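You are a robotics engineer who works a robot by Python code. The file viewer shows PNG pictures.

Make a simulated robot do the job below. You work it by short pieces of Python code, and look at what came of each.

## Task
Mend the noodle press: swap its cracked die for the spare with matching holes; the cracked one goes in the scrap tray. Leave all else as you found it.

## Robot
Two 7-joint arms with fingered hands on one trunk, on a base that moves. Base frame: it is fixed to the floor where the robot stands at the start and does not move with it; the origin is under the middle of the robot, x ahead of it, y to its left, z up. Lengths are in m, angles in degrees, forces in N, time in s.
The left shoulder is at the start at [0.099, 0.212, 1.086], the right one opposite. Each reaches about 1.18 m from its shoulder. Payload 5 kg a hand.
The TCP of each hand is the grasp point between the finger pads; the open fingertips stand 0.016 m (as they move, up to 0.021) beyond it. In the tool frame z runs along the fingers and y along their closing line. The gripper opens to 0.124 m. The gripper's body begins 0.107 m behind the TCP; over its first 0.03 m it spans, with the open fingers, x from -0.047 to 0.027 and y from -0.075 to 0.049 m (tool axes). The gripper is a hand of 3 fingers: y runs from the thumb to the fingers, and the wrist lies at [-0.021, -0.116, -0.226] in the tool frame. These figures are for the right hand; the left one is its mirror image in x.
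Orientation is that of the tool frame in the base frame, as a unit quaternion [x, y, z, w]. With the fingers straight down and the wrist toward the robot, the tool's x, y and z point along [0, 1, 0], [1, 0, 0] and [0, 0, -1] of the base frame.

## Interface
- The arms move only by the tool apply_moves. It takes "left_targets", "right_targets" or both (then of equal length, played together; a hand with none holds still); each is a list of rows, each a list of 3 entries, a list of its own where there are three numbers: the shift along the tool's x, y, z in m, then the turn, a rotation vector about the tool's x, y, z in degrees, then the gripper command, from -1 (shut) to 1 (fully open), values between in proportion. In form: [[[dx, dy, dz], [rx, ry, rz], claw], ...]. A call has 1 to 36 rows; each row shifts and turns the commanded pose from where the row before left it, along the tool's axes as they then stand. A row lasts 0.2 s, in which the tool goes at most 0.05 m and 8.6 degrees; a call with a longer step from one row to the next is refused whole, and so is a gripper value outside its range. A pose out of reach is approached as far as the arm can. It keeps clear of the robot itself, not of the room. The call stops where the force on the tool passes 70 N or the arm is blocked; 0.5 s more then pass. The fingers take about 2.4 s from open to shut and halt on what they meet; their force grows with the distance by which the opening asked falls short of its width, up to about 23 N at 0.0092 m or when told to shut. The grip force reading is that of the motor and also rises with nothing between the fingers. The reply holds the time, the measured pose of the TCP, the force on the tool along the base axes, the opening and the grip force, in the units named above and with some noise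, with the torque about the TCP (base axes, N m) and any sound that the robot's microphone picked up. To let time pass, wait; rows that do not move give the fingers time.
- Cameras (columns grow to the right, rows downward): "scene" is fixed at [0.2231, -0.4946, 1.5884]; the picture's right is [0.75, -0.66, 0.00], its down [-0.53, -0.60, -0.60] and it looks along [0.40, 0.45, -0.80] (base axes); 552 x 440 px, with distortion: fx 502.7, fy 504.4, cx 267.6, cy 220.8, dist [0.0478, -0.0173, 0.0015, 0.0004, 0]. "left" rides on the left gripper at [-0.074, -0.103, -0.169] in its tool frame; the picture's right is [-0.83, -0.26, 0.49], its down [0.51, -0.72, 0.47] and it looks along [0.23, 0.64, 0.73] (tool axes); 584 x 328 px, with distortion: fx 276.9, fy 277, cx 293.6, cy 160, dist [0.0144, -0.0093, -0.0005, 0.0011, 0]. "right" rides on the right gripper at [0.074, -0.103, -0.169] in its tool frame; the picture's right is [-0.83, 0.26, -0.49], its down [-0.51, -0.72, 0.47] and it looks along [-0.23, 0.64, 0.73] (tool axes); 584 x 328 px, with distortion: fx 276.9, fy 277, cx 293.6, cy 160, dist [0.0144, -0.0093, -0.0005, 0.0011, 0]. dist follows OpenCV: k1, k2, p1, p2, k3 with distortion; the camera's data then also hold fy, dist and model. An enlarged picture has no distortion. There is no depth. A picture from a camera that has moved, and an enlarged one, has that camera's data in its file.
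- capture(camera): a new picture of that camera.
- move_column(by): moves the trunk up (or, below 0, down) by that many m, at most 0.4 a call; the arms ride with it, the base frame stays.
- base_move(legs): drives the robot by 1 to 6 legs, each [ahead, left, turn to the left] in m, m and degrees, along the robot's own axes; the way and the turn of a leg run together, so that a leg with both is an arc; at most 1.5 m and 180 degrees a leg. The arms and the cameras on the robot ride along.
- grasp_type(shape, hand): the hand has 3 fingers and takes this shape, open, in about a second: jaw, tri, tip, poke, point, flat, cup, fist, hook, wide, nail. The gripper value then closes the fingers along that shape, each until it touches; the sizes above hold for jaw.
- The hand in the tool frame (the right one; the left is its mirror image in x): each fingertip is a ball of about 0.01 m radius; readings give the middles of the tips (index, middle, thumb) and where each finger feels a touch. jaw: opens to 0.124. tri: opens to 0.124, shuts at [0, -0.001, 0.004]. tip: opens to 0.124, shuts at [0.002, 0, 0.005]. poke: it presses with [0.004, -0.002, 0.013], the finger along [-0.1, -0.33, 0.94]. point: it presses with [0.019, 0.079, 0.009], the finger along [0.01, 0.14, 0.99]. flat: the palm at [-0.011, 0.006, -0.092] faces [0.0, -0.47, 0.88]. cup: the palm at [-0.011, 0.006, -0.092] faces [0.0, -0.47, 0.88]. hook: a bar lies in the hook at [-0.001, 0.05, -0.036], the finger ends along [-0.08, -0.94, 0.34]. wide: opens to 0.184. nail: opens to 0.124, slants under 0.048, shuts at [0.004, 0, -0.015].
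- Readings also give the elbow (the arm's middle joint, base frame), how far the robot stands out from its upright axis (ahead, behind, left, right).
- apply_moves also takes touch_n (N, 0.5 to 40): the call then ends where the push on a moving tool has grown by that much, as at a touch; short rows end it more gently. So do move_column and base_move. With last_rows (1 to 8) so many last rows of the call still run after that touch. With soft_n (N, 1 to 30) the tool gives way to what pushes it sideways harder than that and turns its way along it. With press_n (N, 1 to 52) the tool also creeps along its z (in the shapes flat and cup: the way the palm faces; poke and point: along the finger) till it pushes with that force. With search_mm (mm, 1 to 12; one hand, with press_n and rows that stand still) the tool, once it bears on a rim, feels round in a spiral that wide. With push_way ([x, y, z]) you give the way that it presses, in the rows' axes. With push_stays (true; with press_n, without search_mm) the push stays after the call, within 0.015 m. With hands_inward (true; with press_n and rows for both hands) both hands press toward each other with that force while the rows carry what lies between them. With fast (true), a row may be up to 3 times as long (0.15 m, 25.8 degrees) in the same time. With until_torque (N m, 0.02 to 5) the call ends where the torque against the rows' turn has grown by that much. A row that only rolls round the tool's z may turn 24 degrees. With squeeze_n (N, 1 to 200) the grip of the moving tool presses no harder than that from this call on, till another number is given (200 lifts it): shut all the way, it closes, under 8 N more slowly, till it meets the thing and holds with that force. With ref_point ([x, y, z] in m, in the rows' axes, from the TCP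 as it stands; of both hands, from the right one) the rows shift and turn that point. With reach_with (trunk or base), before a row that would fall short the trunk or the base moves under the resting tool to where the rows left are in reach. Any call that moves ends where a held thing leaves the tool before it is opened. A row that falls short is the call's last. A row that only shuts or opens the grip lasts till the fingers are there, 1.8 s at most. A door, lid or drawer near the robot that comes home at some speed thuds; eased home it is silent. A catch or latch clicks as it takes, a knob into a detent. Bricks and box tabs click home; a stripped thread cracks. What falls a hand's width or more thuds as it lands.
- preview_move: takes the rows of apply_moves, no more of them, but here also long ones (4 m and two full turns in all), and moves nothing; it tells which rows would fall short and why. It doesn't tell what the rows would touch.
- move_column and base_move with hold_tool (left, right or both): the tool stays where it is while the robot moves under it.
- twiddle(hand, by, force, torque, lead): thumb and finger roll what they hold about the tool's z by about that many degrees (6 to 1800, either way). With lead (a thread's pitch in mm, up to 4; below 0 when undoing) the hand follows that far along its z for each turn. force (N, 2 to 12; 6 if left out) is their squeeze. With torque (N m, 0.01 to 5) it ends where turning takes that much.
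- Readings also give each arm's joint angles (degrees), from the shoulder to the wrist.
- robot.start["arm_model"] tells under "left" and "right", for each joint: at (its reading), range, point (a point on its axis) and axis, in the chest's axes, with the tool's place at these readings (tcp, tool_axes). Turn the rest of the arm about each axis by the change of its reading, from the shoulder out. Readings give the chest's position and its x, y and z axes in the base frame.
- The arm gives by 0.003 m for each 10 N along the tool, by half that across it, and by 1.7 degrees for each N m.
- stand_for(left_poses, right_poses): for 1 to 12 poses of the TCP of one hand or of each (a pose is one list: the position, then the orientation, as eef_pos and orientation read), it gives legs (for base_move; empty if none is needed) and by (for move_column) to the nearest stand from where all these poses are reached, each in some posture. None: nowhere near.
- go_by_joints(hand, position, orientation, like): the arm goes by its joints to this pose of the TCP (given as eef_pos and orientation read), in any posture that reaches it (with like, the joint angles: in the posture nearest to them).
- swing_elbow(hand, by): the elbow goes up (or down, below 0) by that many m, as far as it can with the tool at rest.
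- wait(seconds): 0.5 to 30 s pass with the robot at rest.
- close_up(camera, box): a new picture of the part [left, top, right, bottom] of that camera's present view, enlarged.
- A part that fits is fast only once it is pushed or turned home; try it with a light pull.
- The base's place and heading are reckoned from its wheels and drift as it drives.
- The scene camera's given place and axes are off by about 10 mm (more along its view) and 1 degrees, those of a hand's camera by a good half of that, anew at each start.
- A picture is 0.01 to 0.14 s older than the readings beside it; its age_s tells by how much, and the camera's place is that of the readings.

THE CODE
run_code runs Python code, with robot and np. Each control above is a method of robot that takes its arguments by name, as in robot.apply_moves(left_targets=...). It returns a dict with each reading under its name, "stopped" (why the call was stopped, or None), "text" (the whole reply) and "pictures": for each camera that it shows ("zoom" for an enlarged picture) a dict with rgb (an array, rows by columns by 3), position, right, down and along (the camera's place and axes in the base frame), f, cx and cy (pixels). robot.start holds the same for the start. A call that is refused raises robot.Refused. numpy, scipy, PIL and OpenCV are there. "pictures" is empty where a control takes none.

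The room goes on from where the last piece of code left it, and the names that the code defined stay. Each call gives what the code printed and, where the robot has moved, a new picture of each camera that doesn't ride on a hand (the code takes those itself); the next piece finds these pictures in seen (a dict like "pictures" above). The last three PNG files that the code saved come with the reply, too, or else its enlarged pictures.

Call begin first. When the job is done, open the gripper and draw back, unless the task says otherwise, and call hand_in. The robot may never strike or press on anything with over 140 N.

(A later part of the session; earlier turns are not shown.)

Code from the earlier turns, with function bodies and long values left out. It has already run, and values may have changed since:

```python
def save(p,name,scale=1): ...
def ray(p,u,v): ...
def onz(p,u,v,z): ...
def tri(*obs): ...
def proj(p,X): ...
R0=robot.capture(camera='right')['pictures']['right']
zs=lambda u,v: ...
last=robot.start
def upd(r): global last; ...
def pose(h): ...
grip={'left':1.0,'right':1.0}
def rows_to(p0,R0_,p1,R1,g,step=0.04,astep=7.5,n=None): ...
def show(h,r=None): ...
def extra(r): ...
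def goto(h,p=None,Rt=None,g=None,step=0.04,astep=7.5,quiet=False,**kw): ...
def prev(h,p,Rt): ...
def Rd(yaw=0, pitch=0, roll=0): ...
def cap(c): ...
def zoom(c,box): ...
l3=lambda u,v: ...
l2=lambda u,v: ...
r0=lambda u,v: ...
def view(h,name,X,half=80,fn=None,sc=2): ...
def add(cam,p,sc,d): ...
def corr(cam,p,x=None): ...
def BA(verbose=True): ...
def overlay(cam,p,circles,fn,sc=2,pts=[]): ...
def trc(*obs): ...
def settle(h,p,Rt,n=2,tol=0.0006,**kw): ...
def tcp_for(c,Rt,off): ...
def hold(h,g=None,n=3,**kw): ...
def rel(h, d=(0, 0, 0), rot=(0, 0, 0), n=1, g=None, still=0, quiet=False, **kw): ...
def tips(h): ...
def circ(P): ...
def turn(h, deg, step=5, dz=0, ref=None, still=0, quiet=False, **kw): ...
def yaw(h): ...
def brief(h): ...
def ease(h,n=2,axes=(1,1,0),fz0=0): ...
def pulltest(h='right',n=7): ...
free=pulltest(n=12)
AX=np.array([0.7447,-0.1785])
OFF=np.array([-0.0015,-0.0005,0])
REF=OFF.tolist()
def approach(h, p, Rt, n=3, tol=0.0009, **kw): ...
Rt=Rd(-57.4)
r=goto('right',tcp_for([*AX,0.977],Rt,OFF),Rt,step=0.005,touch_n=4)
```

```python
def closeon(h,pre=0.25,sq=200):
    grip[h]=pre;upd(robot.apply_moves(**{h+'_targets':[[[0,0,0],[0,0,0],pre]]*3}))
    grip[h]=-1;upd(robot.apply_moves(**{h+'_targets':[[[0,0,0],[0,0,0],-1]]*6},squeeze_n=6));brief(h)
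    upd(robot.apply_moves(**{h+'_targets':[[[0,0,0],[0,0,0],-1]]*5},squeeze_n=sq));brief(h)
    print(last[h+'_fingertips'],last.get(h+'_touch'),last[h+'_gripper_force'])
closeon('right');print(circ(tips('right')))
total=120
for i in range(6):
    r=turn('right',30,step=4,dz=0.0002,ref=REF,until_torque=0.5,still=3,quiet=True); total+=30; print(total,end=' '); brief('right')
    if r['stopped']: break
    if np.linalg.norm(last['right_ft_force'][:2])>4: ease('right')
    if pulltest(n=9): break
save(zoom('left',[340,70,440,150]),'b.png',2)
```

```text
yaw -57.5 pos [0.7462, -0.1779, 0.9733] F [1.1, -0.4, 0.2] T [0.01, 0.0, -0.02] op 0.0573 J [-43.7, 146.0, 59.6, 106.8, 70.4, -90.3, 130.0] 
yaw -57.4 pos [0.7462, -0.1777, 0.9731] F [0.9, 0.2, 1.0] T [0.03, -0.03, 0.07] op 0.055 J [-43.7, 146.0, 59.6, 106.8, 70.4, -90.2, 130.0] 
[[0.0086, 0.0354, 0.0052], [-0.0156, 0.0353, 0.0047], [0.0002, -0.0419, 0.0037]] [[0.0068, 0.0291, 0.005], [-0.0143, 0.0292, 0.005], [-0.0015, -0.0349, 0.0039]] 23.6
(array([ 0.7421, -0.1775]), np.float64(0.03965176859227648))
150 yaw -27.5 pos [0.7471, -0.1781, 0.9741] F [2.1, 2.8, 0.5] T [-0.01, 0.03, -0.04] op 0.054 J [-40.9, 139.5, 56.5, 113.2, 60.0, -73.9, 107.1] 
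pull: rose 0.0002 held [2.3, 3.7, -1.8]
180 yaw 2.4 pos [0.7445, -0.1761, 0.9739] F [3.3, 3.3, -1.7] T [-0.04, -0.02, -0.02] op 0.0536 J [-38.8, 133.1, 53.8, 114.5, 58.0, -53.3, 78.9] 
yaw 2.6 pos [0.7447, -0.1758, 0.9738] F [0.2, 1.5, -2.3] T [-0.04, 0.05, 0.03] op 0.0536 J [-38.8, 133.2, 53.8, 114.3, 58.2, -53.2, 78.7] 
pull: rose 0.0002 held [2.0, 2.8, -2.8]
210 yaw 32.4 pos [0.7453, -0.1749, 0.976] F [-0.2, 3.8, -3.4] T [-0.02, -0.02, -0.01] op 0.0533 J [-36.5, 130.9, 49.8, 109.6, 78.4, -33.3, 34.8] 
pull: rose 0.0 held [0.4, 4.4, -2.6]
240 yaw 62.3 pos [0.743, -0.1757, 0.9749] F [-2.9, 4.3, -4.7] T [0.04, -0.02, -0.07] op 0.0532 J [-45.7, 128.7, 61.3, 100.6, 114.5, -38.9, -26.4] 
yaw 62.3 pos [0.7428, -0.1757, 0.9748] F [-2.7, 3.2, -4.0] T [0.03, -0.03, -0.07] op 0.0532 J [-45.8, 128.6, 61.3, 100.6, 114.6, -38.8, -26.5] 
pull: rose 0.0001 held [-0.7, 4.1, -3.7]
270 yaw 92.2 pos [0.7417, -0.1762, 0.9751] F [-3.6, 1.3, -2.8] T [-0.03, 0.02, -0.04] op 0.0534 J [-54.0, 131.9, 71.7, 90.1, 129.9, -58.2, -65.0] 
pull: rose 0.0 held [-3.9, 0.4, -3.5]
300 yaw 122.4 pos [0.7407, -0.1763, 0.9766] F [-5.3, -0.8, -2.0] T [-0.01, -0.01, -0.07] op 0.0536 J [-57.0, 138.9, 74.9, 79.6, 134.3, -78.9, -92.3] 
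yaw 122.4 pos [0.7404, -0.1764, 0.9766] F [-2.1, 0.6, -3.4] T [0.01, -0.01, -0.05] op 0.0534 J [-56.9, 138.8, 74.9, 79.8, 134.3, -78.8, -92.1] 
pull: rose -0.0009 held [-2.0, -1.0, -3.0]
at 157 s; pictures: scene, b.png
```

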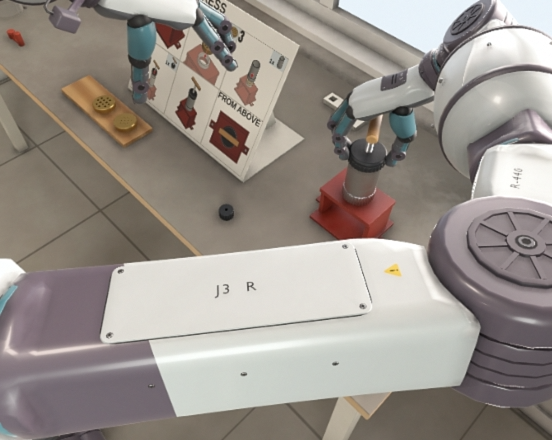

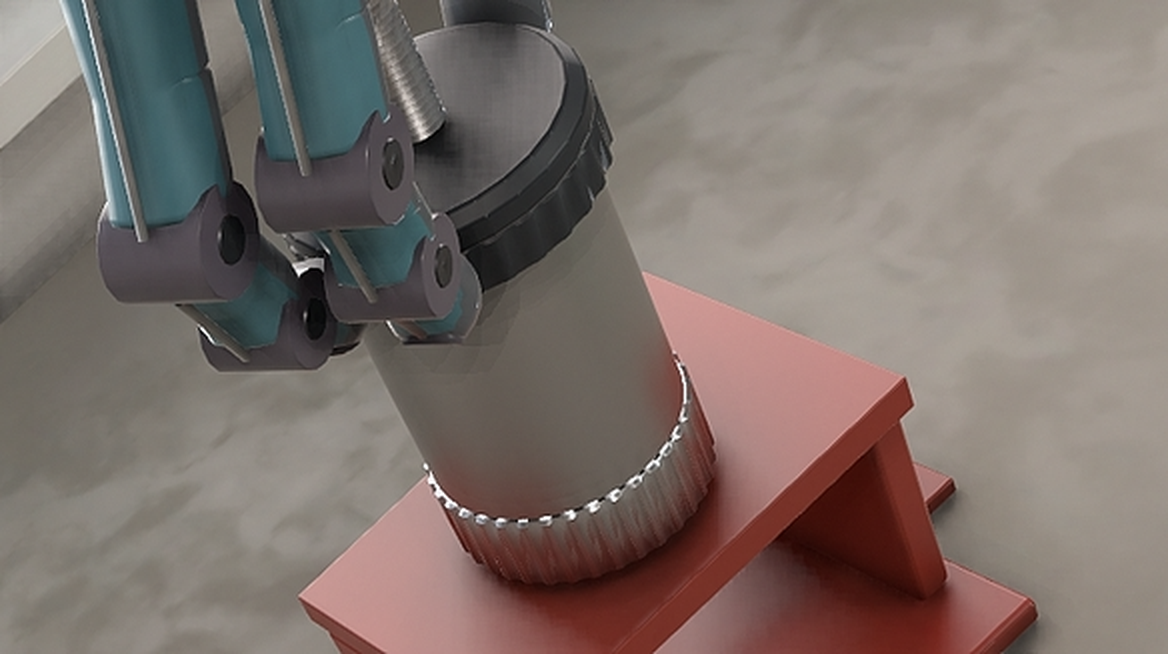

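```python
def regrip(dyaw,zg,h='right',yaw_to=None):
    y=yaw(h)+dyaw if yaw_to is None else yaw_to
    grip[h]=0.9;upd(robot.apply_moves(**{h+'_targets':[[[0,0,0],[0,0,0],0.9]]*4}))
    rel(h,[0,0,1.095-last[h+'_eef_pos'][2]],n=8,quiet=True)
    r=turn(h,dyaw,step=6,quiet=True,still=2);brief(h)
    assert not r['stopped']
    Rt=Rd(y)
    approach(h,tcp_for([*AX,1.09],Rt,OFF),Rt,n=2,tol=0.0015)
    r=goto(h,tcp_for([*AX,zg+0.003],Rt,OFF),Rt,step=0.005,touch_n=4,quiet=True)
    assert not r['stopped'],r['stopped']
    approach(h,tcp_for([*AX,zg],Rt,OFF),Rt)
    closeon(h)
regrip(-180,0.9755)
free=False
for i in range(6):
    r=turn('right',30,step=4,dz=0.0003,ref=REF,until_torque=0.5,still=3,quiet=True); total+=30; print(total,end=' '); brief('right')
    if r['stopped']: break
    if np.linalg.norm(last['right_ft_force'][:2])>5: ease('right',1)
    if pulltest(n=9): free=True;break
save(zoom('left',[340,70,440,150]),'b.png',2)
```

```text
yaw -57.8 pos [0.7428, -0.1765, 1.0951] F [-0.4, -0.3, -0.4] T [-0.01, 0.01, 0.0] op 0.1157 J [-35.0, 144.9, 63.4, 106.7, 78.5, -95.5, 124.2] 
yaw -57.1 pos [0.7448, -0.1788, 1.0896] F [0.6, -0.1, 0.3] T [-0.01, 0.01, -0.01] op 0.1157 J [-35.3, 145.2, 62.9, 106.1, 78.1, -95.0, 123.2] 
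yaw -57.5 pos [0.7458, -0.178, 0.9751] F [0.3, 0.2, 0.6] T [0.0, 0.01, -0.03] op 0.1157 J [-45.4, 145.1, 62.5, 106.4, 69.9, -92.2, 128.7] 
yaw -57.5 pos [0.746, -0.1784, 0.9748] F [-0.2, -1.0, 0.3] T [0.0, -0.02, -0.02] op 0.0568 J [-45.4, 145.1, 62.5, 106.4, 69.9, -92.2, 128.7] 
yaw -57.5 pos [0.746, -0.1785, 0.9747] F [0.1, -0.8, 0.0] T [-0.03, -0.01, 0.04] op 0.0542 J [-45.4, 145.1, 62.4, 106.4, 69.8, -92.2, 128.6] 
[[0.008, 0.035, 0.0048], [-0.0155, 0.0352, 0.0048], [0.0007, -0.0424, 0.0024]] [[0.0064, 0.0276, 0.0047], [-0.014, 0.0276, 0.0047], [-0.0001, -0.0349, 0.0032]] 23.4
330 yaw -27.8 pos [0.746, -0.1764, 0.9749] F [1.5, 2.8, 0.4] T [0.0, 0.05, -0.01] op 0.0539 J [-43.7, 138.3, 60.2, 112.8, 59.3, -76.1, 105.4] 
pull: rose 0.0 held [1.5, 1.9, 0.6]
360 yaw 2.1 pos [0.7478, -0.1753, 0.9758] F [1.9, 7.0, -1.3] T [0.05, 0.06, -0.08] op 0.0539 J [-41.4, 131.7, 58.1, 114.2, 58.7, -55.8, 76.7] 
yaw 2.1 pos [0.7478, -0.1751, 0.9757] F [1.5, 4.0, -1.5] T [0.01, 0.05, -0.04] op 0.0539 J [-41.4, 131.8, 58.1, 114.2, 58.5, -55.8, 76.9] 
pull: rose 0.0 held [2.6, 2.1, -1.3]
390 yaw 32.0 pos [0.7452, -0.1757, 0.9753] F [1.2, 4.7, -0.5] T [0.0, 0.0, -0.02] op 0.0539 J [-39.4, 128.8, 55.5, 109.8, 78.0, -37.1, 33.7] 
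pull: rose 0.0001 held [0.5, 3.1, -1.9]
420 yaw 62.1 pos [0.7436, -0.1749, 0.9763] F [-2.7, 6.4, -1.0] T [0.01, -0.01, -0.03] op 0.0538 J [-46.9, 127.8, 64.5, 100.9, 112.4, -40.7, -24.7] 
yaw 62.0 pos [0.7435, -0.1747, 0.9763] F [-1.8, 4.0, -1.2] T [0.03, -0.03, 0.03] op 0.0538 J [-46.9, 127.9, 64.4, 101.0, 112.3, -40.7, -24.6] 
pull: rose 0.0 held [-4.0, 1.8, -1.3]
450 yaw 92.5 pos [0.7415, -0.1741, 0.9774] F [-4.8, 4.2, -1.2] T [-0.01, 0.0, -0.06] op 0.0537 J [-54.6, 131.7, 74.0, 90.1, 128.8, -59.7, -63.8] 
yaw 92.5 pos [0.7416, -0.1741, 0.9774] F [-5.3, 3.5, -0.3] T [-0.03, -0.04, 0.0] op 0.0537 J [-53.1, 132.0, 71.8, 90.1, 130.2, -58.8, -64.6] 
pull: rose -0.0007 held [-5.8, 2.3, -4.1]
480 yaw 122.2 pos [0.7399, -0.1756, 0.9773] F [-5.3, 0.8, -3.3] T [0.02, -0.06, -0.03] op 0.0526 J [-56.1, 139.0, 75.0, 79.7, 134.7, -79.4, -91.5] 
yaw 122.2 pos [0.7397, -0.1756, 0.9773] F [-4.2, -1.5, -4.2] T [0.03, -0.02, -0.05] op 0.053 J [-56.1, 138.9, 75.0, 79.8, 134.7, -79.3, -91.4] 
pull: rose -0.0003 held [-5.3, 0.0, -3.2]
at 221 s; pictures: scene, b.png
```

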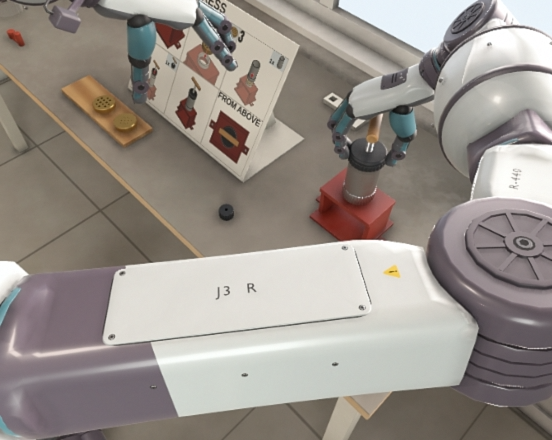

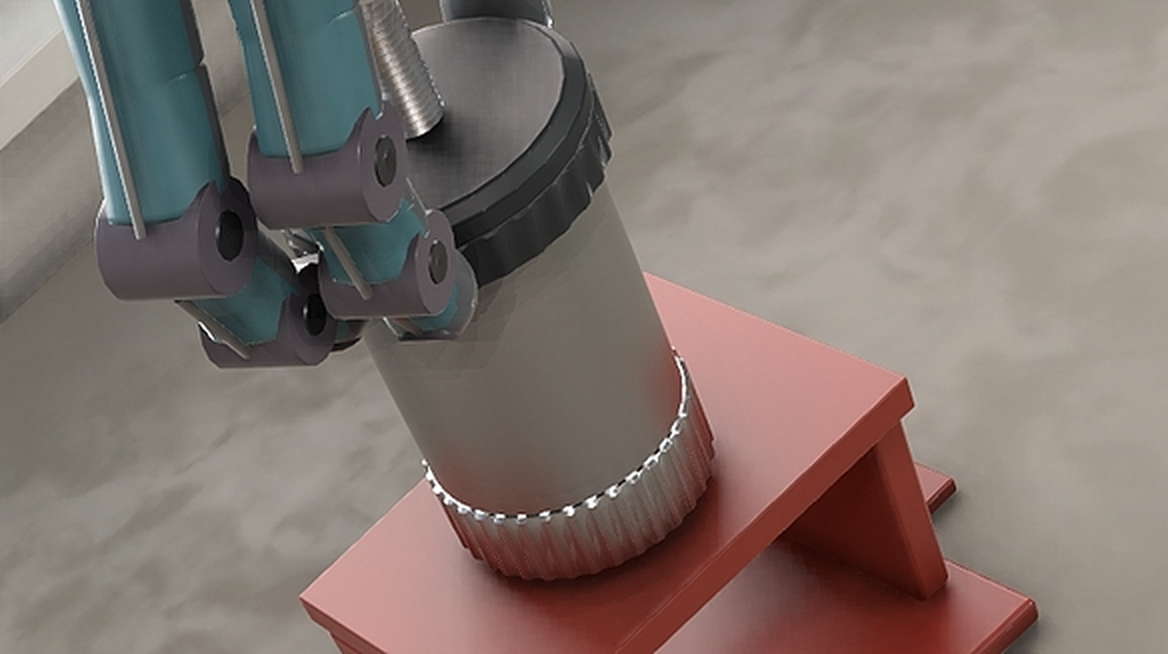

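```python
AX=np.array([0.7438,-0.1772]);OFF=np.array([-0.0018,-0.0015,0]);REF=[-0.0019,-0.0018,0]
regrip(-180,0.977)
free=False
for i in range(6):
    r=turn('right',30,step=4,dz=0.0003,ref=REF,until_torque=0.5,still=3,quiet=True); total+=30; print(total,end=' '); brief('right')
    if r['stopped']: break
    if np.linalg.norm(last['right_ft_force'][:2])>5: ease('right',1)
    if pulltest(n=9): free=True;break
save(zoom('left',[340,70,440,150]),'b.png',2)
```

```text
yaw -57.8 pos [0.742, -0.177, 1.0959] F [0.0, 0.6, 0.3] T [-0.01, -0.01, 0.02] op 0.1166 J [-33.3, 145.2, 62.7, 106.5, 79.7, -95.4, 123.6] 
yaw -57.6 pos [0.7458, -0.1776, 1.0917] F [0.9, 0.5, 0.7] T [-0.01, 0.0, 0.04] op 0.1166 J [-33.6, 145.2, 62.4, 106.5, 78.8, -94.7, 124.1] 
yaw -58.0 pos [0.7465, -0.1766, 0.9765] F [0.0, 0.2, 0.4] T [-0.04, -0.01, 0.01] op 0.1166 J [-43.4, 145.6, 61.5, 106.8, 71.0, -92.1, 129.5] 
yaw -58.0 pos [0.7465, -0.1769, 0.9776] F [1.7, -1.9, -0.1] T [-0.07, -0.03, 0.04] op 0.0578 J [-43.4, 145.6, 61.5, 106.8, 70.9, -92.2, 129.5] 
yaw -58.0 pos [0.7466, -0.1768, 0.9773] F [3.0, -0.7, 0.8] T [-0.05, -0.02, 0.0] op 0.0556 J [-43.4, 145.6, 61.5, 106.9, 70.9, -92.1, 129.5] 
[[0.0094, 0.0353, 0.0054], [-0.0166, 0.0371, 0.0054], [-0.0005, -0.0411, 0.0038]] [[0.0066, 0.0301, 0.0045], [-0.0143, 0.0301, 0.0052], [-0.0003, -0.0332, 0.0029]] 22.9
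510 yaw -28.0 pos [0.7458, -0.1753, 0.9768] F [1.2, -2.1, -0.6] T [-0.05, -0.04, 0.02] op 0.0548 J [-41.0, 138.8, 59.2, 113.4, 60.5, -76.0, 106.2] 
pull: rose 0.0003 held [1.0, -2.1, -5.1]
540 yaw 2.1 pos [0.7455, -0.1746, 0.9769] F [0.0, -4.8, -2.2] T [-0.1, -0.05, -0.03] op 0.0546 J [-40.6, 131.7, 57.9, 114.6, 58.8, -55.5, 77.0] 
pull: rose -0.0001 held [0.9, -3.9, -2.6]
570 yaw 32.3 pos [0.7427, -0.1741, 0.9773] F [-0.7, -3.0, -5.2] T [-0.01, 0.01, -0.03] op 0.0536 J [-38.2, 128.8, 55.1, 110.2, 78.9, -36.9, 33.1] 
pull: rose 0.0 held [0.5, -1.1, -4.2]
600 yaw 62.2 pos [0.7431, -0.1746, 0.9782] F [-3.2, -4.0, -2.4] T [-0.04, 0.02, -0.09] op 0.053 J [-46.1, 127.7, 64.4, 101.2, 112.9, -40.8, -24.8] 
yaw 62.2 pos [0.7431, -0.1748, 0.9781] F [-1.9, -2.8, -1.6] T [-0.05, 0.02, -0.05] op 0.053 J [-46.1, 127.7, 64.4, 101.3, 112.9, -40.8, -24.9] 
pull: rose 0.0002 held [0.0, -0.6, -3.6]
630 yaw 92.2 pos [0.7407, -0.1756, 0.9781] F [-0.7, -3.4, -3.1] T [-0.09, 0.01, -0.03] op 0.0535 J [-53.6, 131.3, 73.8, 90.9, 128.7, -59.3, -63.1] 
pull: rose 0.0001 held [-0.6, -0.9, -3.1]
660 yaw 122.2 pos [0.7403, -0.1776, 0.9778] F [-0.4, -3.4, -2.4] T [-0.03, -0.03, -0.05] op 0.0533 J [-56.4, 138.1, 76.9, 80.7, 133.6, -79.6, -90.7] 
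pull: rose -0.0001 held [-3.8, -4.8, -3.0]
at 279 s; pictures: scene, b.png
```

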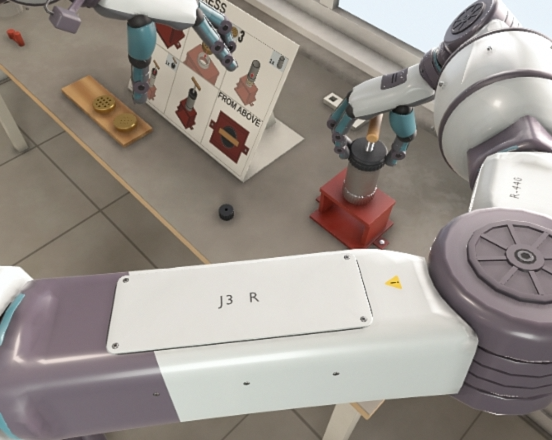

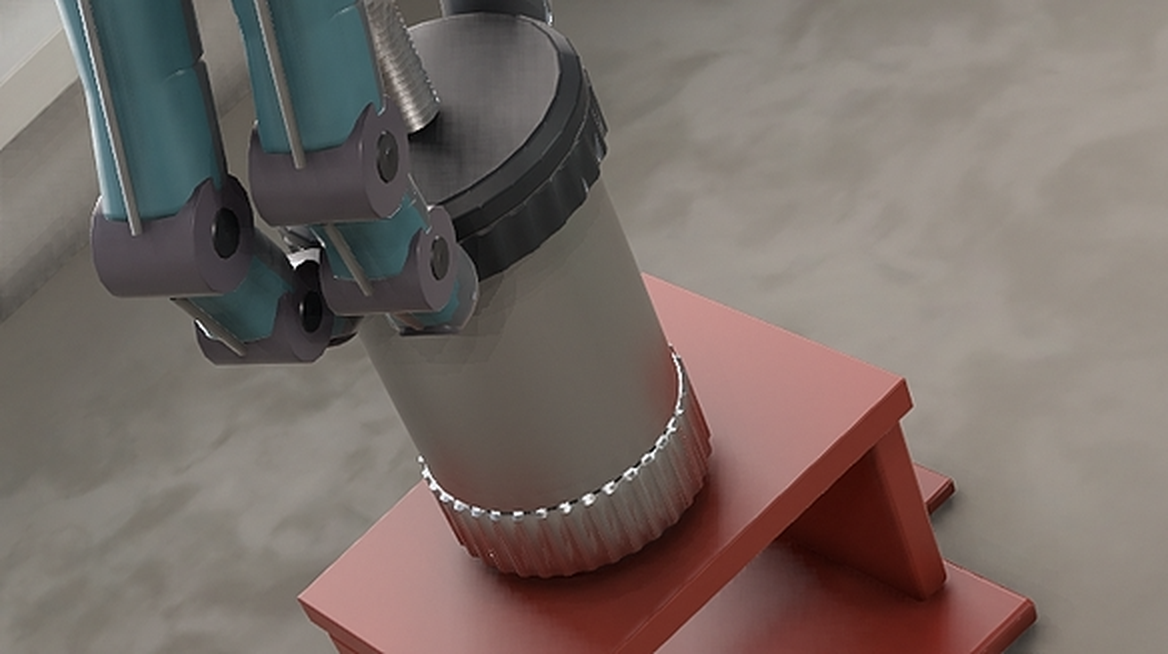

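```python
AX=np.array([0.7438,-0.1778])
regrip(-180,0.9785)
free=False
for i in range(6):
    r=turn('right',30,step=4,dz=0.00025,ref=REF,until_torque=0.5,still=3,quiet=True); total+=30; print(total,end=' '); brief('right')
    if r['stopped']: break
    if np.linalg.norm(last['right_ft_force'][:2])>5: ease('right',1)
    if pulltest(n=9): free=True;break
save(zoom('left',[340,70,440,150]),'b.png',2)
```

```text
yaw -58.0 pos [0.7396, -0.1729, 1.0978] F [-0.3, 0.1, -0.2] T [0.03, 0.03, 0.01] op 0.1157 J [-32.6, 145.3, 63.1, 106.6, 80.3, -95.8, 123.8] 
yaw -57.8 pos [0.7451, -0.177, 1.0908] F [0.0, 0.0, -1.1] T [0.01, 0.02, 0.01] op 0.1157 J [-33.1, 145.0, 62.7, 106.1, 79.4, -94.8, 123.5] 
yaw -57.7 pos [0.7479, -0.1789, 0.9776] F [-0.1, -0.2, 1.5] T [-0.01, -0.02, -0.02] op 0.1157 J [-43.4, 145.1, 62.2, 106.9, 70.5, -92.8, 128.7] 
yaw -57.7 pos [0.7481, -0.1791, 0.9775] F [0.7, -0.8, -0.3] T [-0.02, 0.03, 0.02] op 0.0571 J [-43.4, 145.1, 62.2, 106.9, 70.5, -92.8, 128.7] 
yaw -57.6 pos [0.7482, -0.1788, 0.9773] F [1.3, -0.5, -0.2] T [0.0, 0.03, 0.05] op 0.0545 J [-43.4, 145.1, 62.2, 106.9, 70.5, -92.7, 128.7] 
[[0.0083, 0.034, 0.0049], [-0.0166, 0.0346, 0.0042], [-0.0001, -0.0425, 0.0043]] [[0.0067, 0.0284, 0.004], [-0.0139, 0.0282, 0.0049], [-0.0011, -0.0355, 0.0024]] 22.8
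690 yaw -28.0 pos [0.7478, -0.1779, 0.9779] F [1.4, 1.6, 1.2] T [0.02, 0.02, -0.03] op 0.0539 J [-42.0, 138.1, 60.5, 113.4, 59.7, -76.5, 105.5] 
pull: rose 0.0001 held [1.0, 3.2, 0.5]
720 yaw 2.1 pos [0.746, -0.1756, 0.9788] F [0.8, 0.4, 0.0] T [0.02, -0.13, -0.03] op 0.0532 J [-41.3, 131.2, 59.0, 114.7, 58.4, -56.4, 76.5] 
pull: rose 0.008 FREE [-0.4, -0.2, -4.2]
at 314 s; pictures: scene, b.png
```

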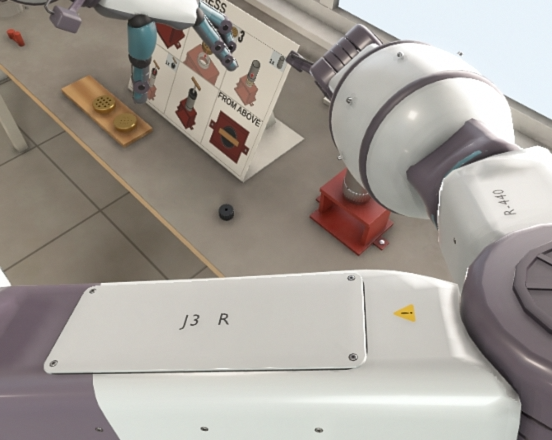

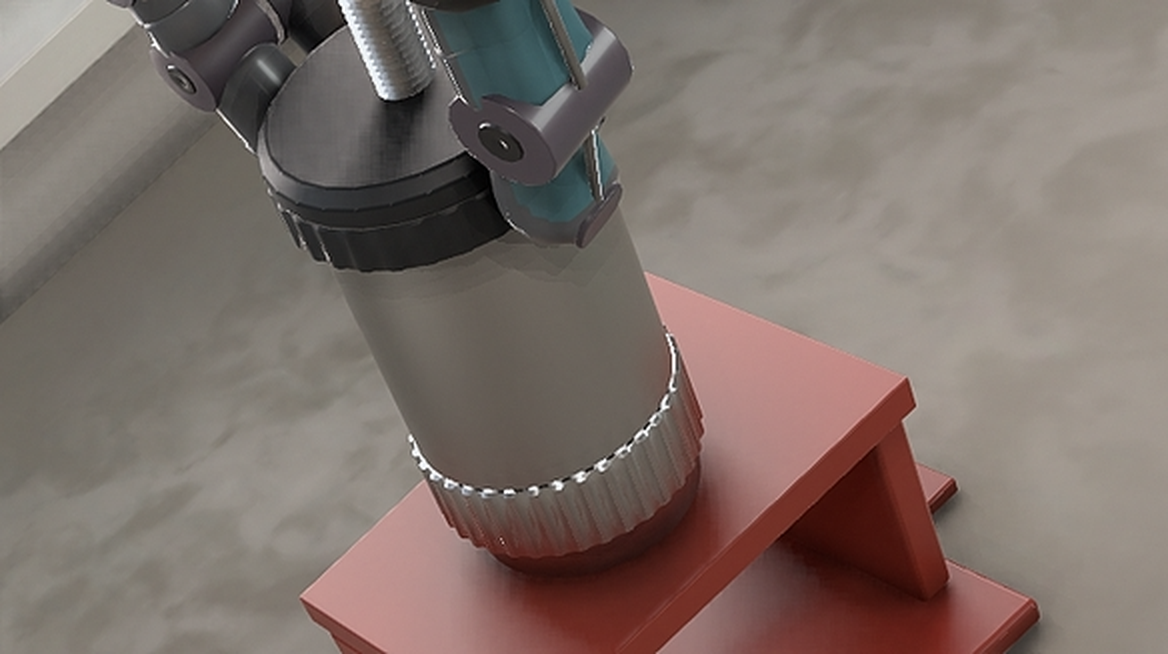

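```python
FREEPOSE=pose('right');print(FREEPOSE[0],last['right_fingertips'])
RH_ref=cap('right');RHz_ref=zoom('right',[190,160,340,310])
r=rel('right',[0,0,0.05],n=20,touch_n=6,still=2)
save(zoom('left',[320,50,440,150]),'a.png',2)
save(cap('right'),'b.png',2)
```

```text
[ 0.7459 -0.1754  0.9868] [[0.0083, 0.034, 0.0049], [-0.0154, 0.0349, 0.0047], [0.0002, -0.043, 0.0043]]
right t 318.8 stop None pos [0.7475, -0.177, 1.0372] q [0.694, 0.72, 0.001, 0.001] F [0.3, 0.2, -4.3] T [-0.01, -0.03, 0.02] open 0.0532 gf 22.8 J [-36.0, 130.7, 60.6, 114.6, 65.6, -58.7, 72.0]
   > right_touch: [[0.0067, 0.0277, 0.0045], [-0.0135, 0.0282, 0.0049], [-0.0001, -0.0364, 0.0028]]
   > right joints allow a turn about the tool's z of: [80.0, -150.0]
at 319 s; pictures: scene, a.png, b.png
```

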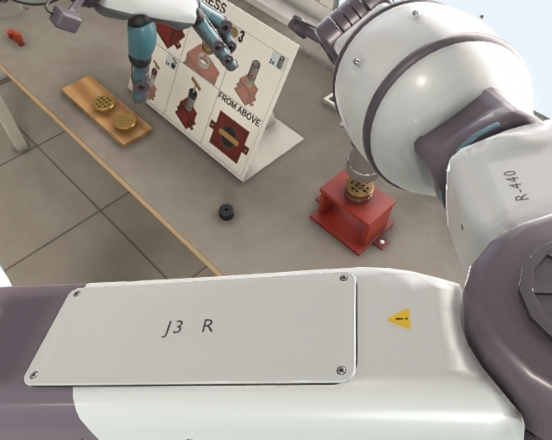

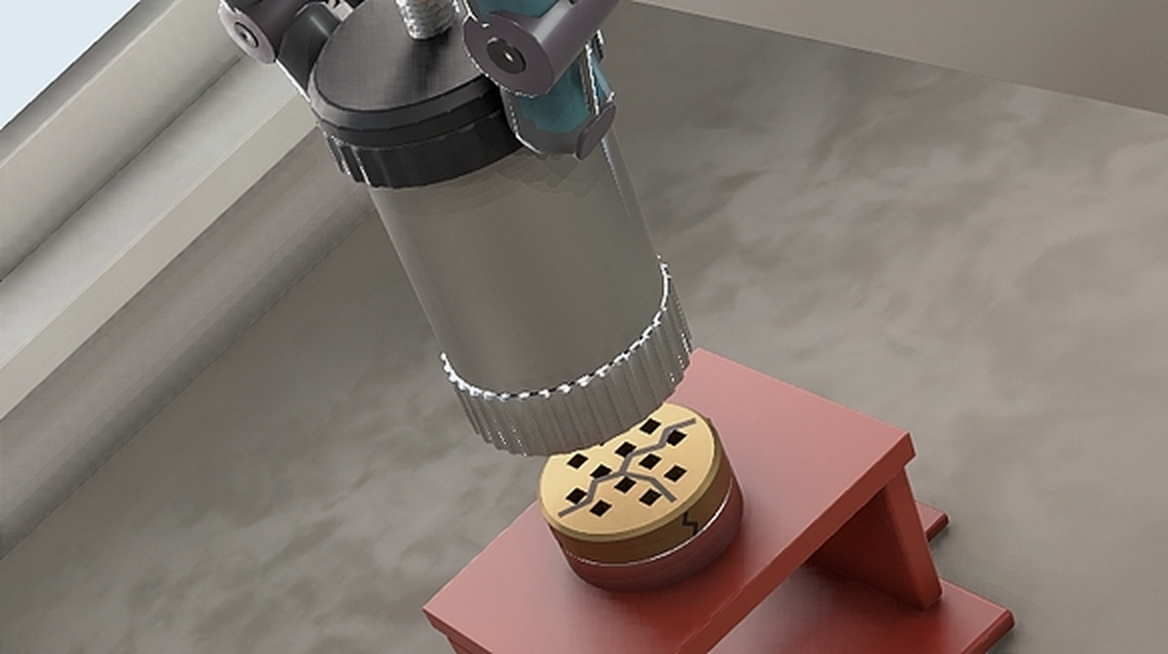

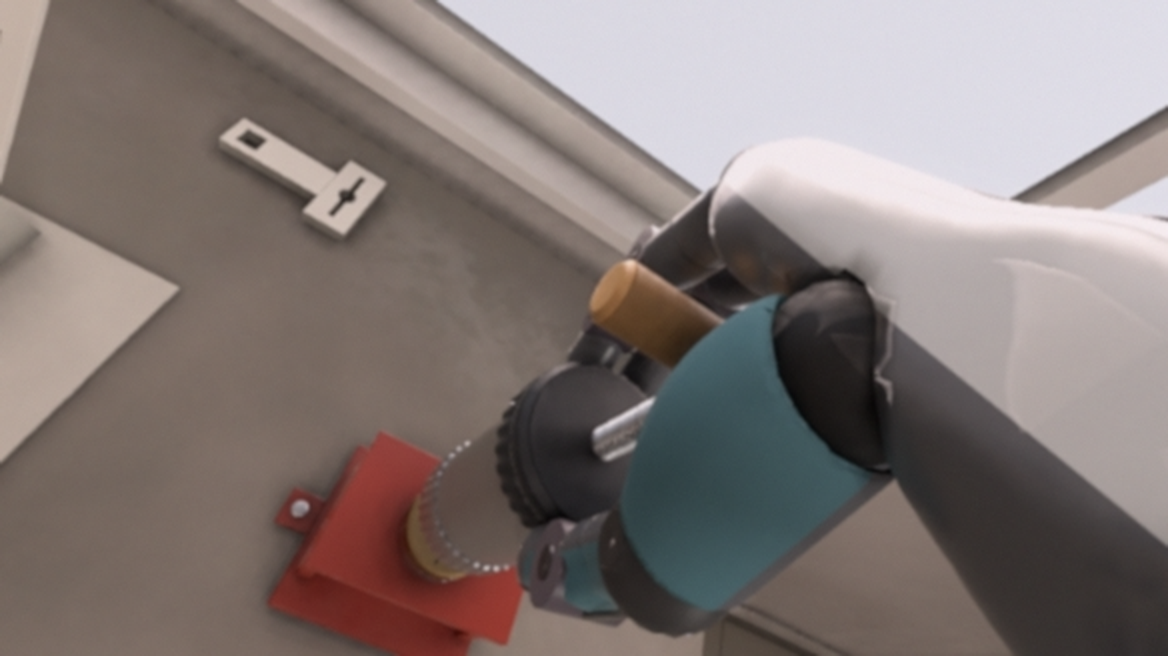

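```python
rel('right',[0,0,0.02],n=4)
Rt=Rd(2)
goto('right',[0.78,-0.35,1.055],Rt,step=0.015)
goto('right',[0.78,-0.35,0.91],Rt,step=0.015)
upd(robot.wait(seconds=0.6));brief('right')
r=rel('right',[0,0,-0.03],n=20,touch_n=3.5)
upd(robot.wait(seconds=0.6));brief('right')
p=cap('left');save(p,'a.png',2)
c=proj(corr('left',p),[*AX,0.885]);ZD_old=zoom('left',[c[0]-48,c[1]-27,c[0]+48,c[1]+27]);save(ZD_old,'b.png',2)
```

```text
right t 320.0 stop None pos [0.7464, -0.1764, 1.0586] q [0.694, 0.72, 0.002, 0.001] F [-0.3, -1.0, -4.6] T [0.02, -0.03, 0.01] open 0.0532 gf 23.4 J [-34.3, 130.7, 61.0, 114.4, 67.9, -59.5, 70.8]
   > right_touch: [[0.0071, 0.0277, 0.0041], [-0.0136, 0.0289, 0.0051], [-0.001, -0.0364, 0.0034]]
   > right joints allow a turn about the tool's z of: [80.0, -150.0]
right t 322.9 stop None pos [0.7798, -0.3497, 1.0525] q [0.693, 0.721, -0.003, 0.001] F [-0.4, 0.0, -4.7] T [-0.03, 0.0, -0.01] open 0.0532 gf 22.9 J [-32.2, 118.0, 57.3, 105.3, 75.1, -53.1, 47.0]
   > right_touch: [[0.0073, 0.0278, 0.004], [-0.0137, 0.0288, 0.0049], [-0.0014, -0.036, 0.0021]]
   > right joints allow a turn about the tool's z of: [140.0, -190.0]
right t 325.5 stop None pos [0.7806, -0.3512, 0.9117] q [0.694, 0.72, 0.001, 0.001] F [0.5, -0.3, -4.3] T [0.03, -0.01, 0.01] open 0.0532 gf 23.3 J [-42.6, 119.9, 52.0, 104.3, 61.2, -41.9, 58.1]
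   > right_touch: [[0.008, 0.0285, 0.0044], [-0.014, 0.0279, 0.0053], [-0.0015, -0.0366, 0.0026]]
   > right joints allow a turn about the tool's z of: [140.0, -190.0]
yaw 2.1 pos [0.7807, -0.3513, 0.9112] F [-0.7, -0.8, -4.9] T [0.02, -0.02, -0.02] op 0.0532 J [-42.7, 120.0, 52.0, 104.2, 61.2, -41.9, 58.1] 
right t 330.4 stop stopped in row 19 (right hand): the force on the tool changed by as much as was asked; the commanded pose now lies on the row's line, as far along as the tool got pos [0.7809, -0.3504, 0.8885] q [0.694, 0.72, 0.002, 0.001] F [-0.5, 0.5, -4.5] T [0.0, -0.01, -0.01] open 0.0532 gf 23.0 J [-44.4, 120.6, 51.4, 103.6, 58.8, -40.4, 60.1]
   > right_touch: [[0.0071, 0.0278, 0.0038], [-0.0144, 0.0281, 0.0053], [-0.0014, -0.0357, 0.0029]]
   > right joints allow a turn about the tool's z of: [140.0, -20.0]
   > stopped in row 19 (right hand): the force on the tool changed by as much as was asked; the commanded pose now lies on the row's line, as far along as the tool got
yaw 2.3 pos [0.7811, -0.3503, 0.8886] F [0.0, -0.7, -4.1] T [-0.02, 0.03, 0.01] op 0.0532 J [-44.4, 120.6, 51.4, 103.6, 58.8, -40.4, 60.2]
at 331 s; pictures: scene, a.png, b.png
```

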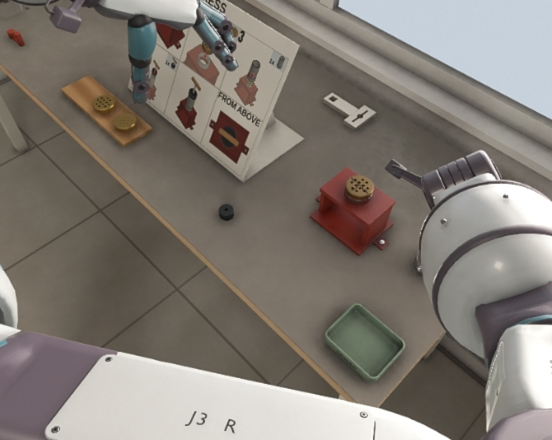

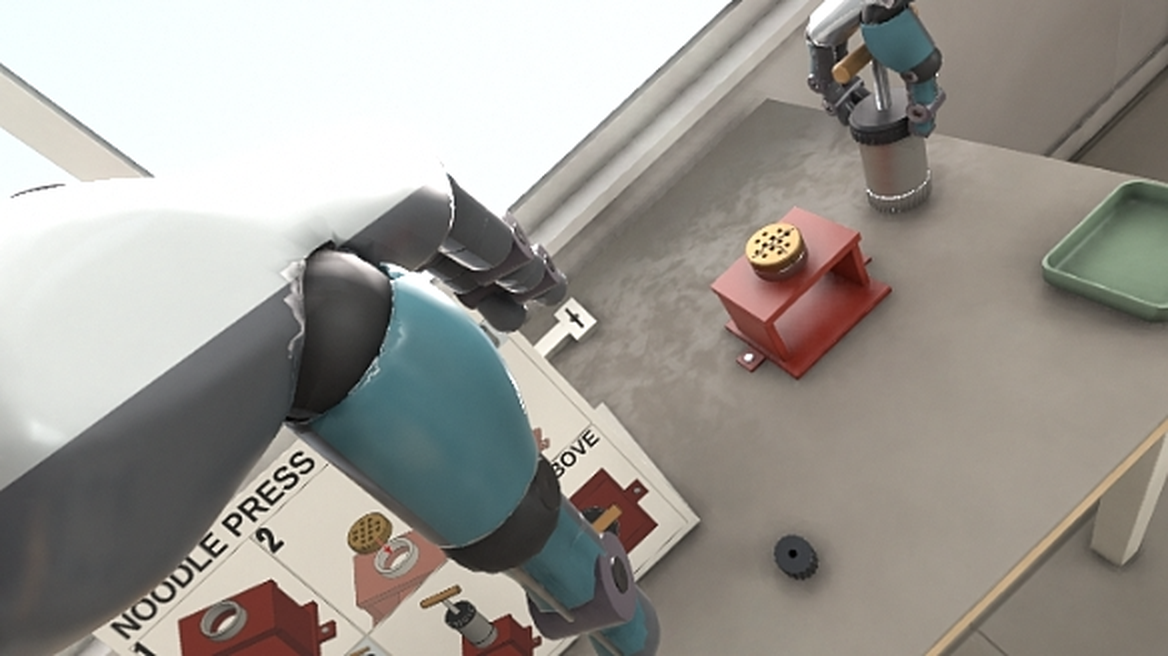

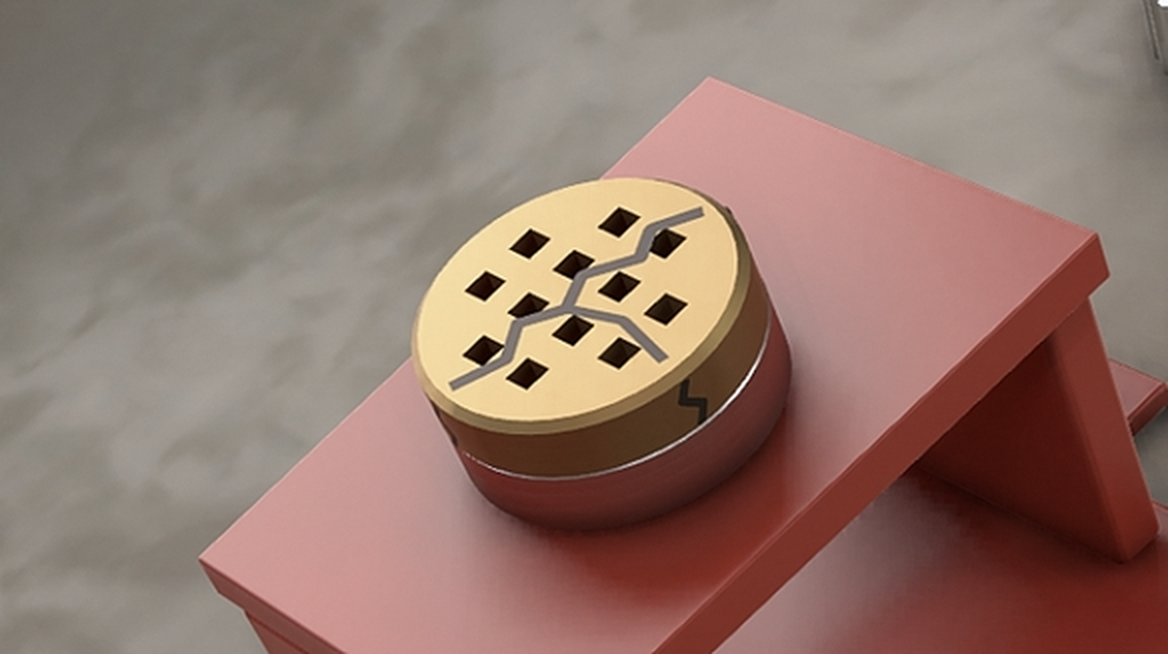

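```python
for i in range(4):
    rel('right',[0,0,-0.0012],still=4,quiet=True);brief('right')
    if last['right_ft_force'][2]>-1: break
PARK=pose('right');print(PARK[0])
if last['right_ft_force'][2]>-1:
    hold('right',0.9,5)
    r=rel('right',[0,0,0.125],n=16,touch_n=4,still=2)
save(zoom('left',[390,0,510,120]),'a.png',2)
```

```text
yaw 2.3 pos [0.7812, -0.35, 0.8883] F [0.8, 0.1, -0.7] T [-0.04, 0.02, 0.0] op 0.0532 J [-44.5, 120.7, 51.4, 103.5, 58.8, -40.3, 60.2] 
[ 0.7812 -0.35    0.8883]
right t 334.8 stop None pos [0.7805, -0.3511, 0.8881] q [0.693, 0.721, 0.0, 0.0] F [1.0, -0.6, -0.6] T [0.0, 0.0, -0.04] open 0.1136 gf 0.0 J [-44.6, 120.6, 51.3, 103.6, 58.6, -40.3, 60.3]
   > right joints allow a turn about the tool's z of: [140.0, -20.0]
right t 340.3 stop None pos [0.7806, -0.3515, 1.0121] q [0.693, 0.721, 0.0, 0.0] F [0.3, -1.1, -0.2] T [-0.01, 0.03, -0.02] open 0.1138 gf 0.1 J [-34.1, 118.6, 54.0, 105.4, 71.6, -48.7, 50.2]
   > right joints allow a turn about the tool's z of: [140.0, -190.0]
at 340 s; pictures: scene, a.png
```

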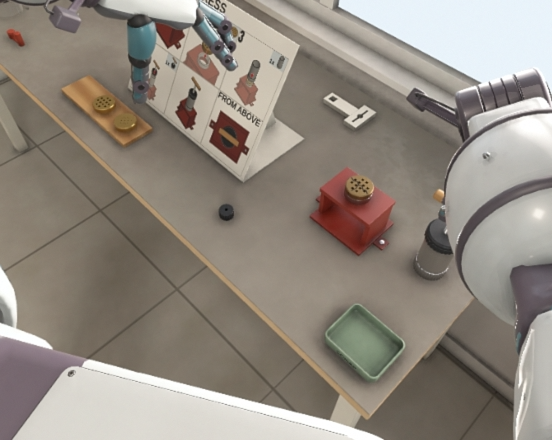

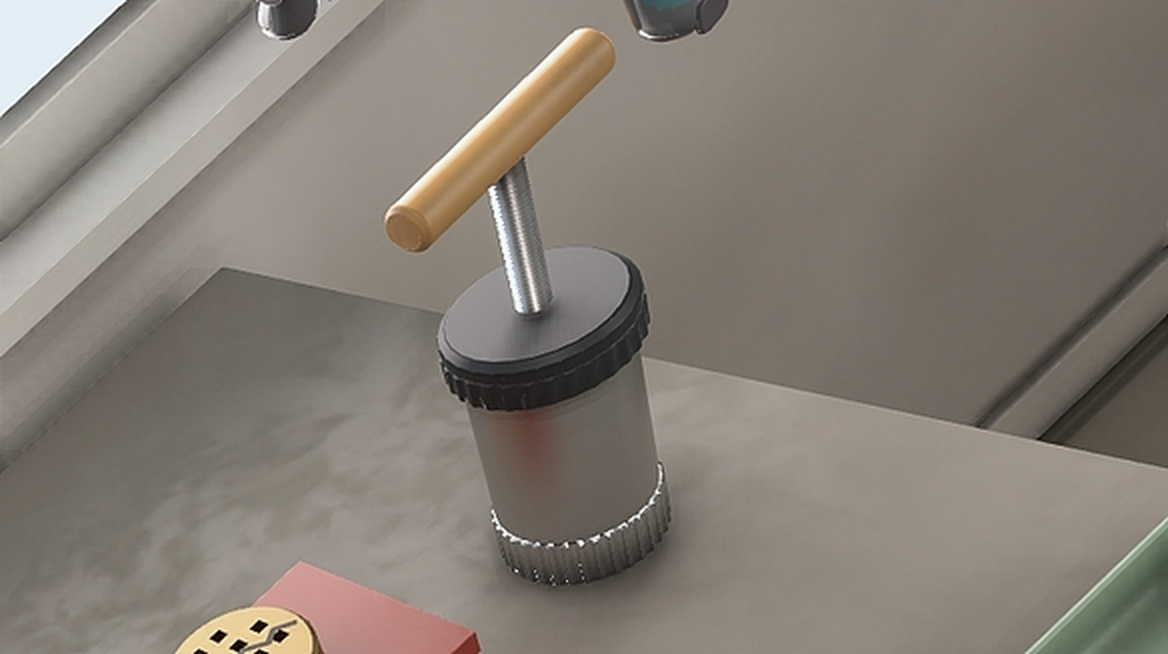

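```python
ZS_old=zoom('scene',[325,160,395,216]); save(ZS_old,'c.png',2)
x,y=AX
C=[([x,y,0.864],0.025,'lime'),([x,y,0.878],0.025,'yellow'),([x,y,0.890],0.0235,'red')]
overlay('left',ZD_old,C,'a.png');overlay('scene',ZS_old,C,'b.png')
S2=cap('scene');q=corr('scene',S2)
for uv in [(357,304),(406,344),(373,382),(325,339)]: print(onz(q,*uv,0.805))
q=corr('right',R0)
for uv in [(291,397),(426,455),(370,573),(214,515)]: print(onz(q,uv[0]/2,uv[1]/2,0.805))
```

```text
[ 0.6025 -0.3201  0.805 ]
[ 0.6099 -0.4233  0.805 ]
[ 0.5204 -0.4292  0.805 ]
[ 0.5138 -0.3286  0.805 ]
[ 0.6041 -0.3212  0.805 ]
[ 0.6108 -0.4247  0.805 ]
[ 0.5235 -0.4274  0.805 ]
[ 0.5184 -0.3262  0.805 ]
at 340 s; pictures: c.png, a.png, b.png
```

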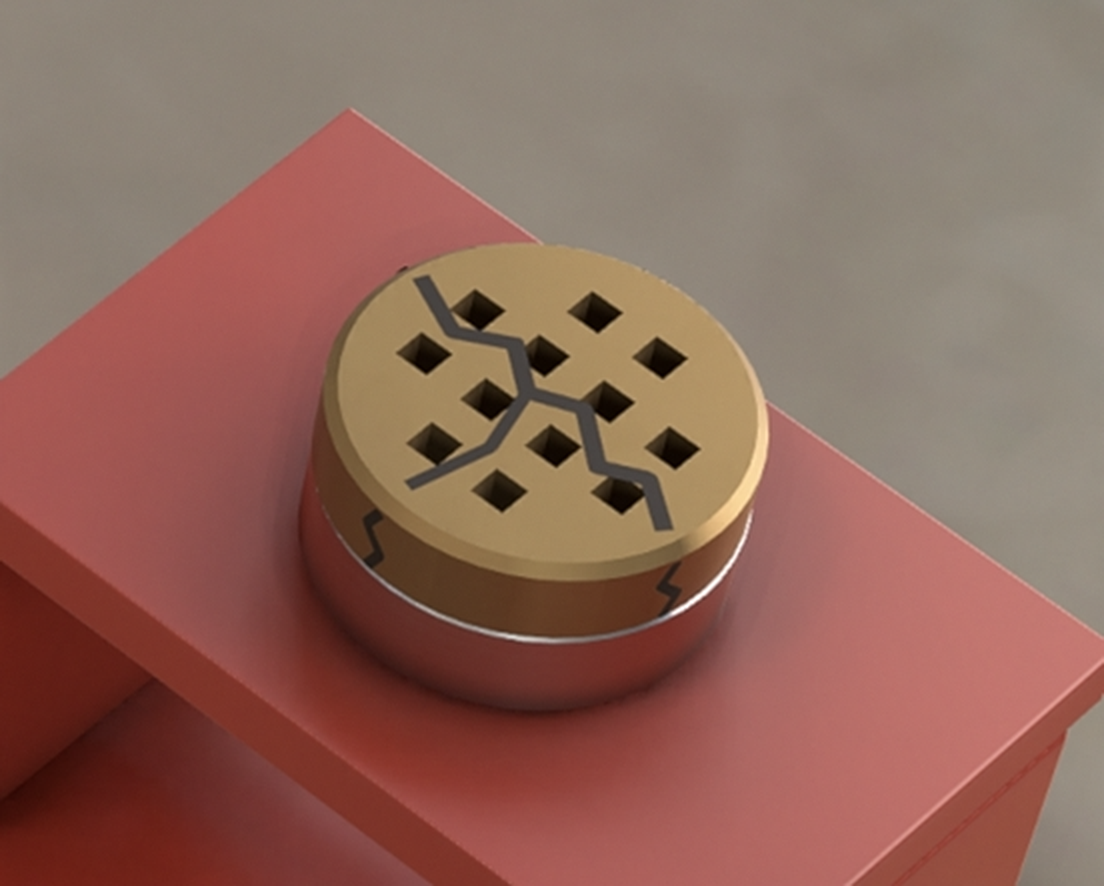

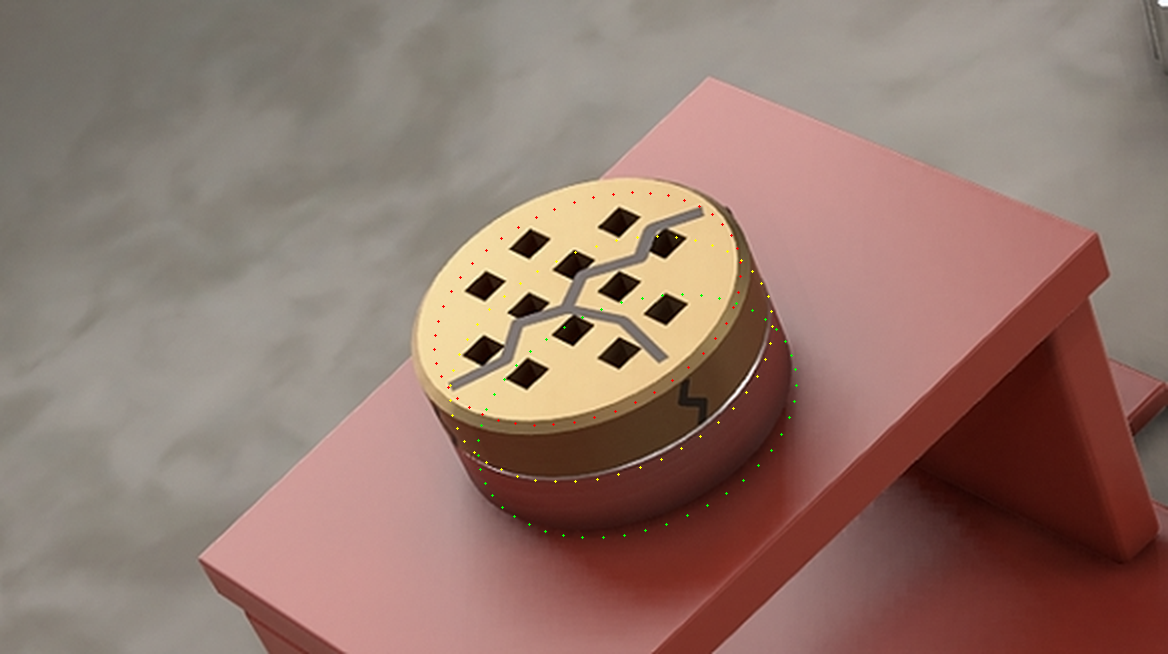

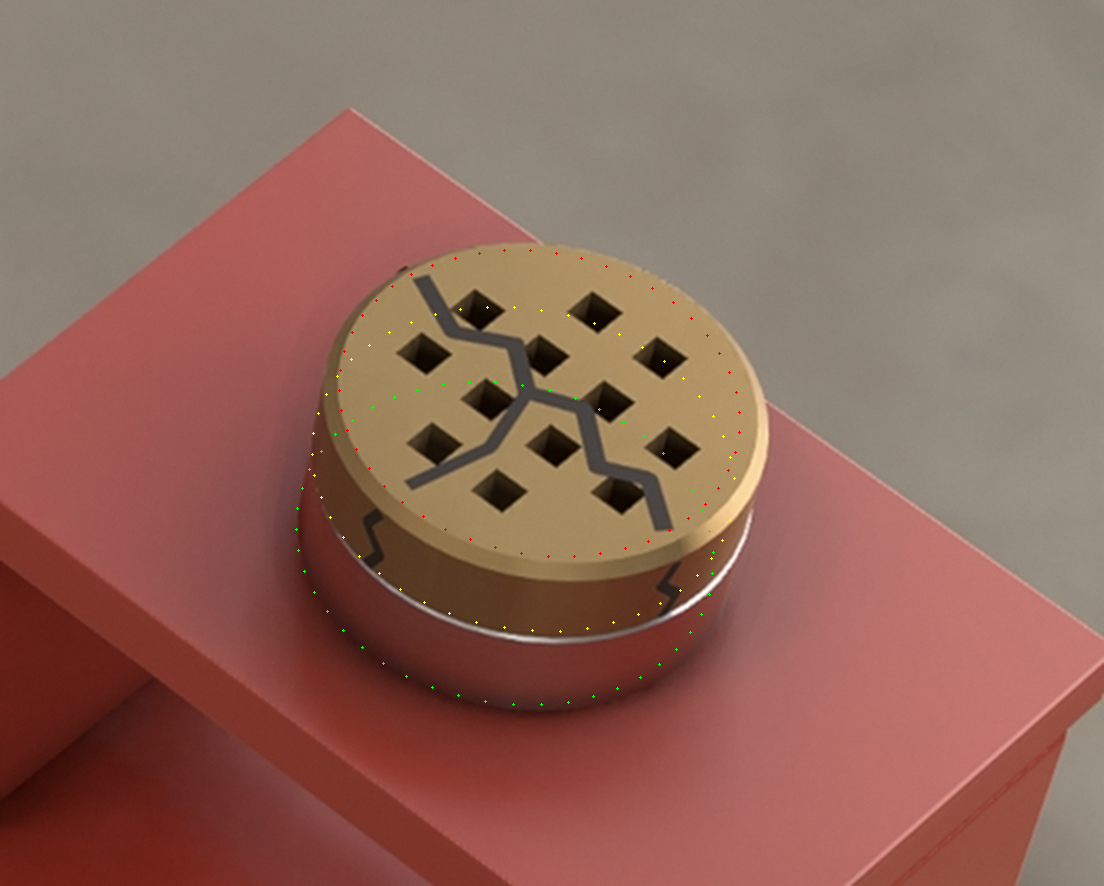

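```python
Rt=Rd(2)
goto('right',tcp_for([*AX,1.012],Rt,OFF),Rt,g=0.4,step=0.03)
goto('right',tcp_for([*AX,0.92],Rt,OFF),Rt,step=0.02)
approach('right',tcp_for([*AX,0.915],Rt,OFF),Rt)
r=goto('right',tcp_for([*AX,0.892],Rt,OFF),Rt,step=0.004,touch_n=3,quiet=True);print(r['stopped'])
approach('right',tcp_for([*AX,0.889],Rt,OFF),Rt)
print(last['right_fingertips'])
save(zoom('left',[330,75,440,160]),'a.png',2)
```

```text
right t 342.1 stop None pos [0.7454, -0.1749, 1.0103] q [0.697, 0.717, 0.002, 0.0] F [-0.3, -0.3, 0.0] T [0.01, -0.03, -0.03] open 0.0878 gf 0.1 J [-36.0, 131.9, 57.2, 114.8, 62.9, -56.5, 75.7]
   > right joints allow a turn about the tool's z of: [80.0, -150.0]
right t 343.6 stop None pos [0.7465, -0.177, 0.9212] q [0.694, 0.72, 0.001, 0.0] F [-0.5, 0.8, 0.1] T [-0.03, 0.02, 0.03] open 0.0878 gf 0.0 J [-42.7, 133.2, 54.4, 113.8, 53.3, -52.6, 81.6]
   > right joints allow a turn about the tool's z of: [80.0, -30.0]
yaw 2.4 pos [0.7442, -0.1766, 0.9142] F [-0.5, -0.2, -0.6] T [0.01, 0.01, -0.02] op 0.0878 J [-43.2, 133.2, 54.1, 113.8, 52.4, -52.3, 82.2] 
None
yaw 2.3 pos [0.7454, -0.1762, 0.89] F [0.0, 0.7, 0.3] T [0.02, -0.01, 0.0] op 0.0878 J [-45.4, 133.8, 53.5, 113.1, 49.6, -51.5, 84.1] 
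[[0.0084, 0.0517, 0.0043], [-0.0154, 0.0543, 0.005], [0.0002, -0.0538, 0.004]]
at 352 s; pictures: scene, a.png
```

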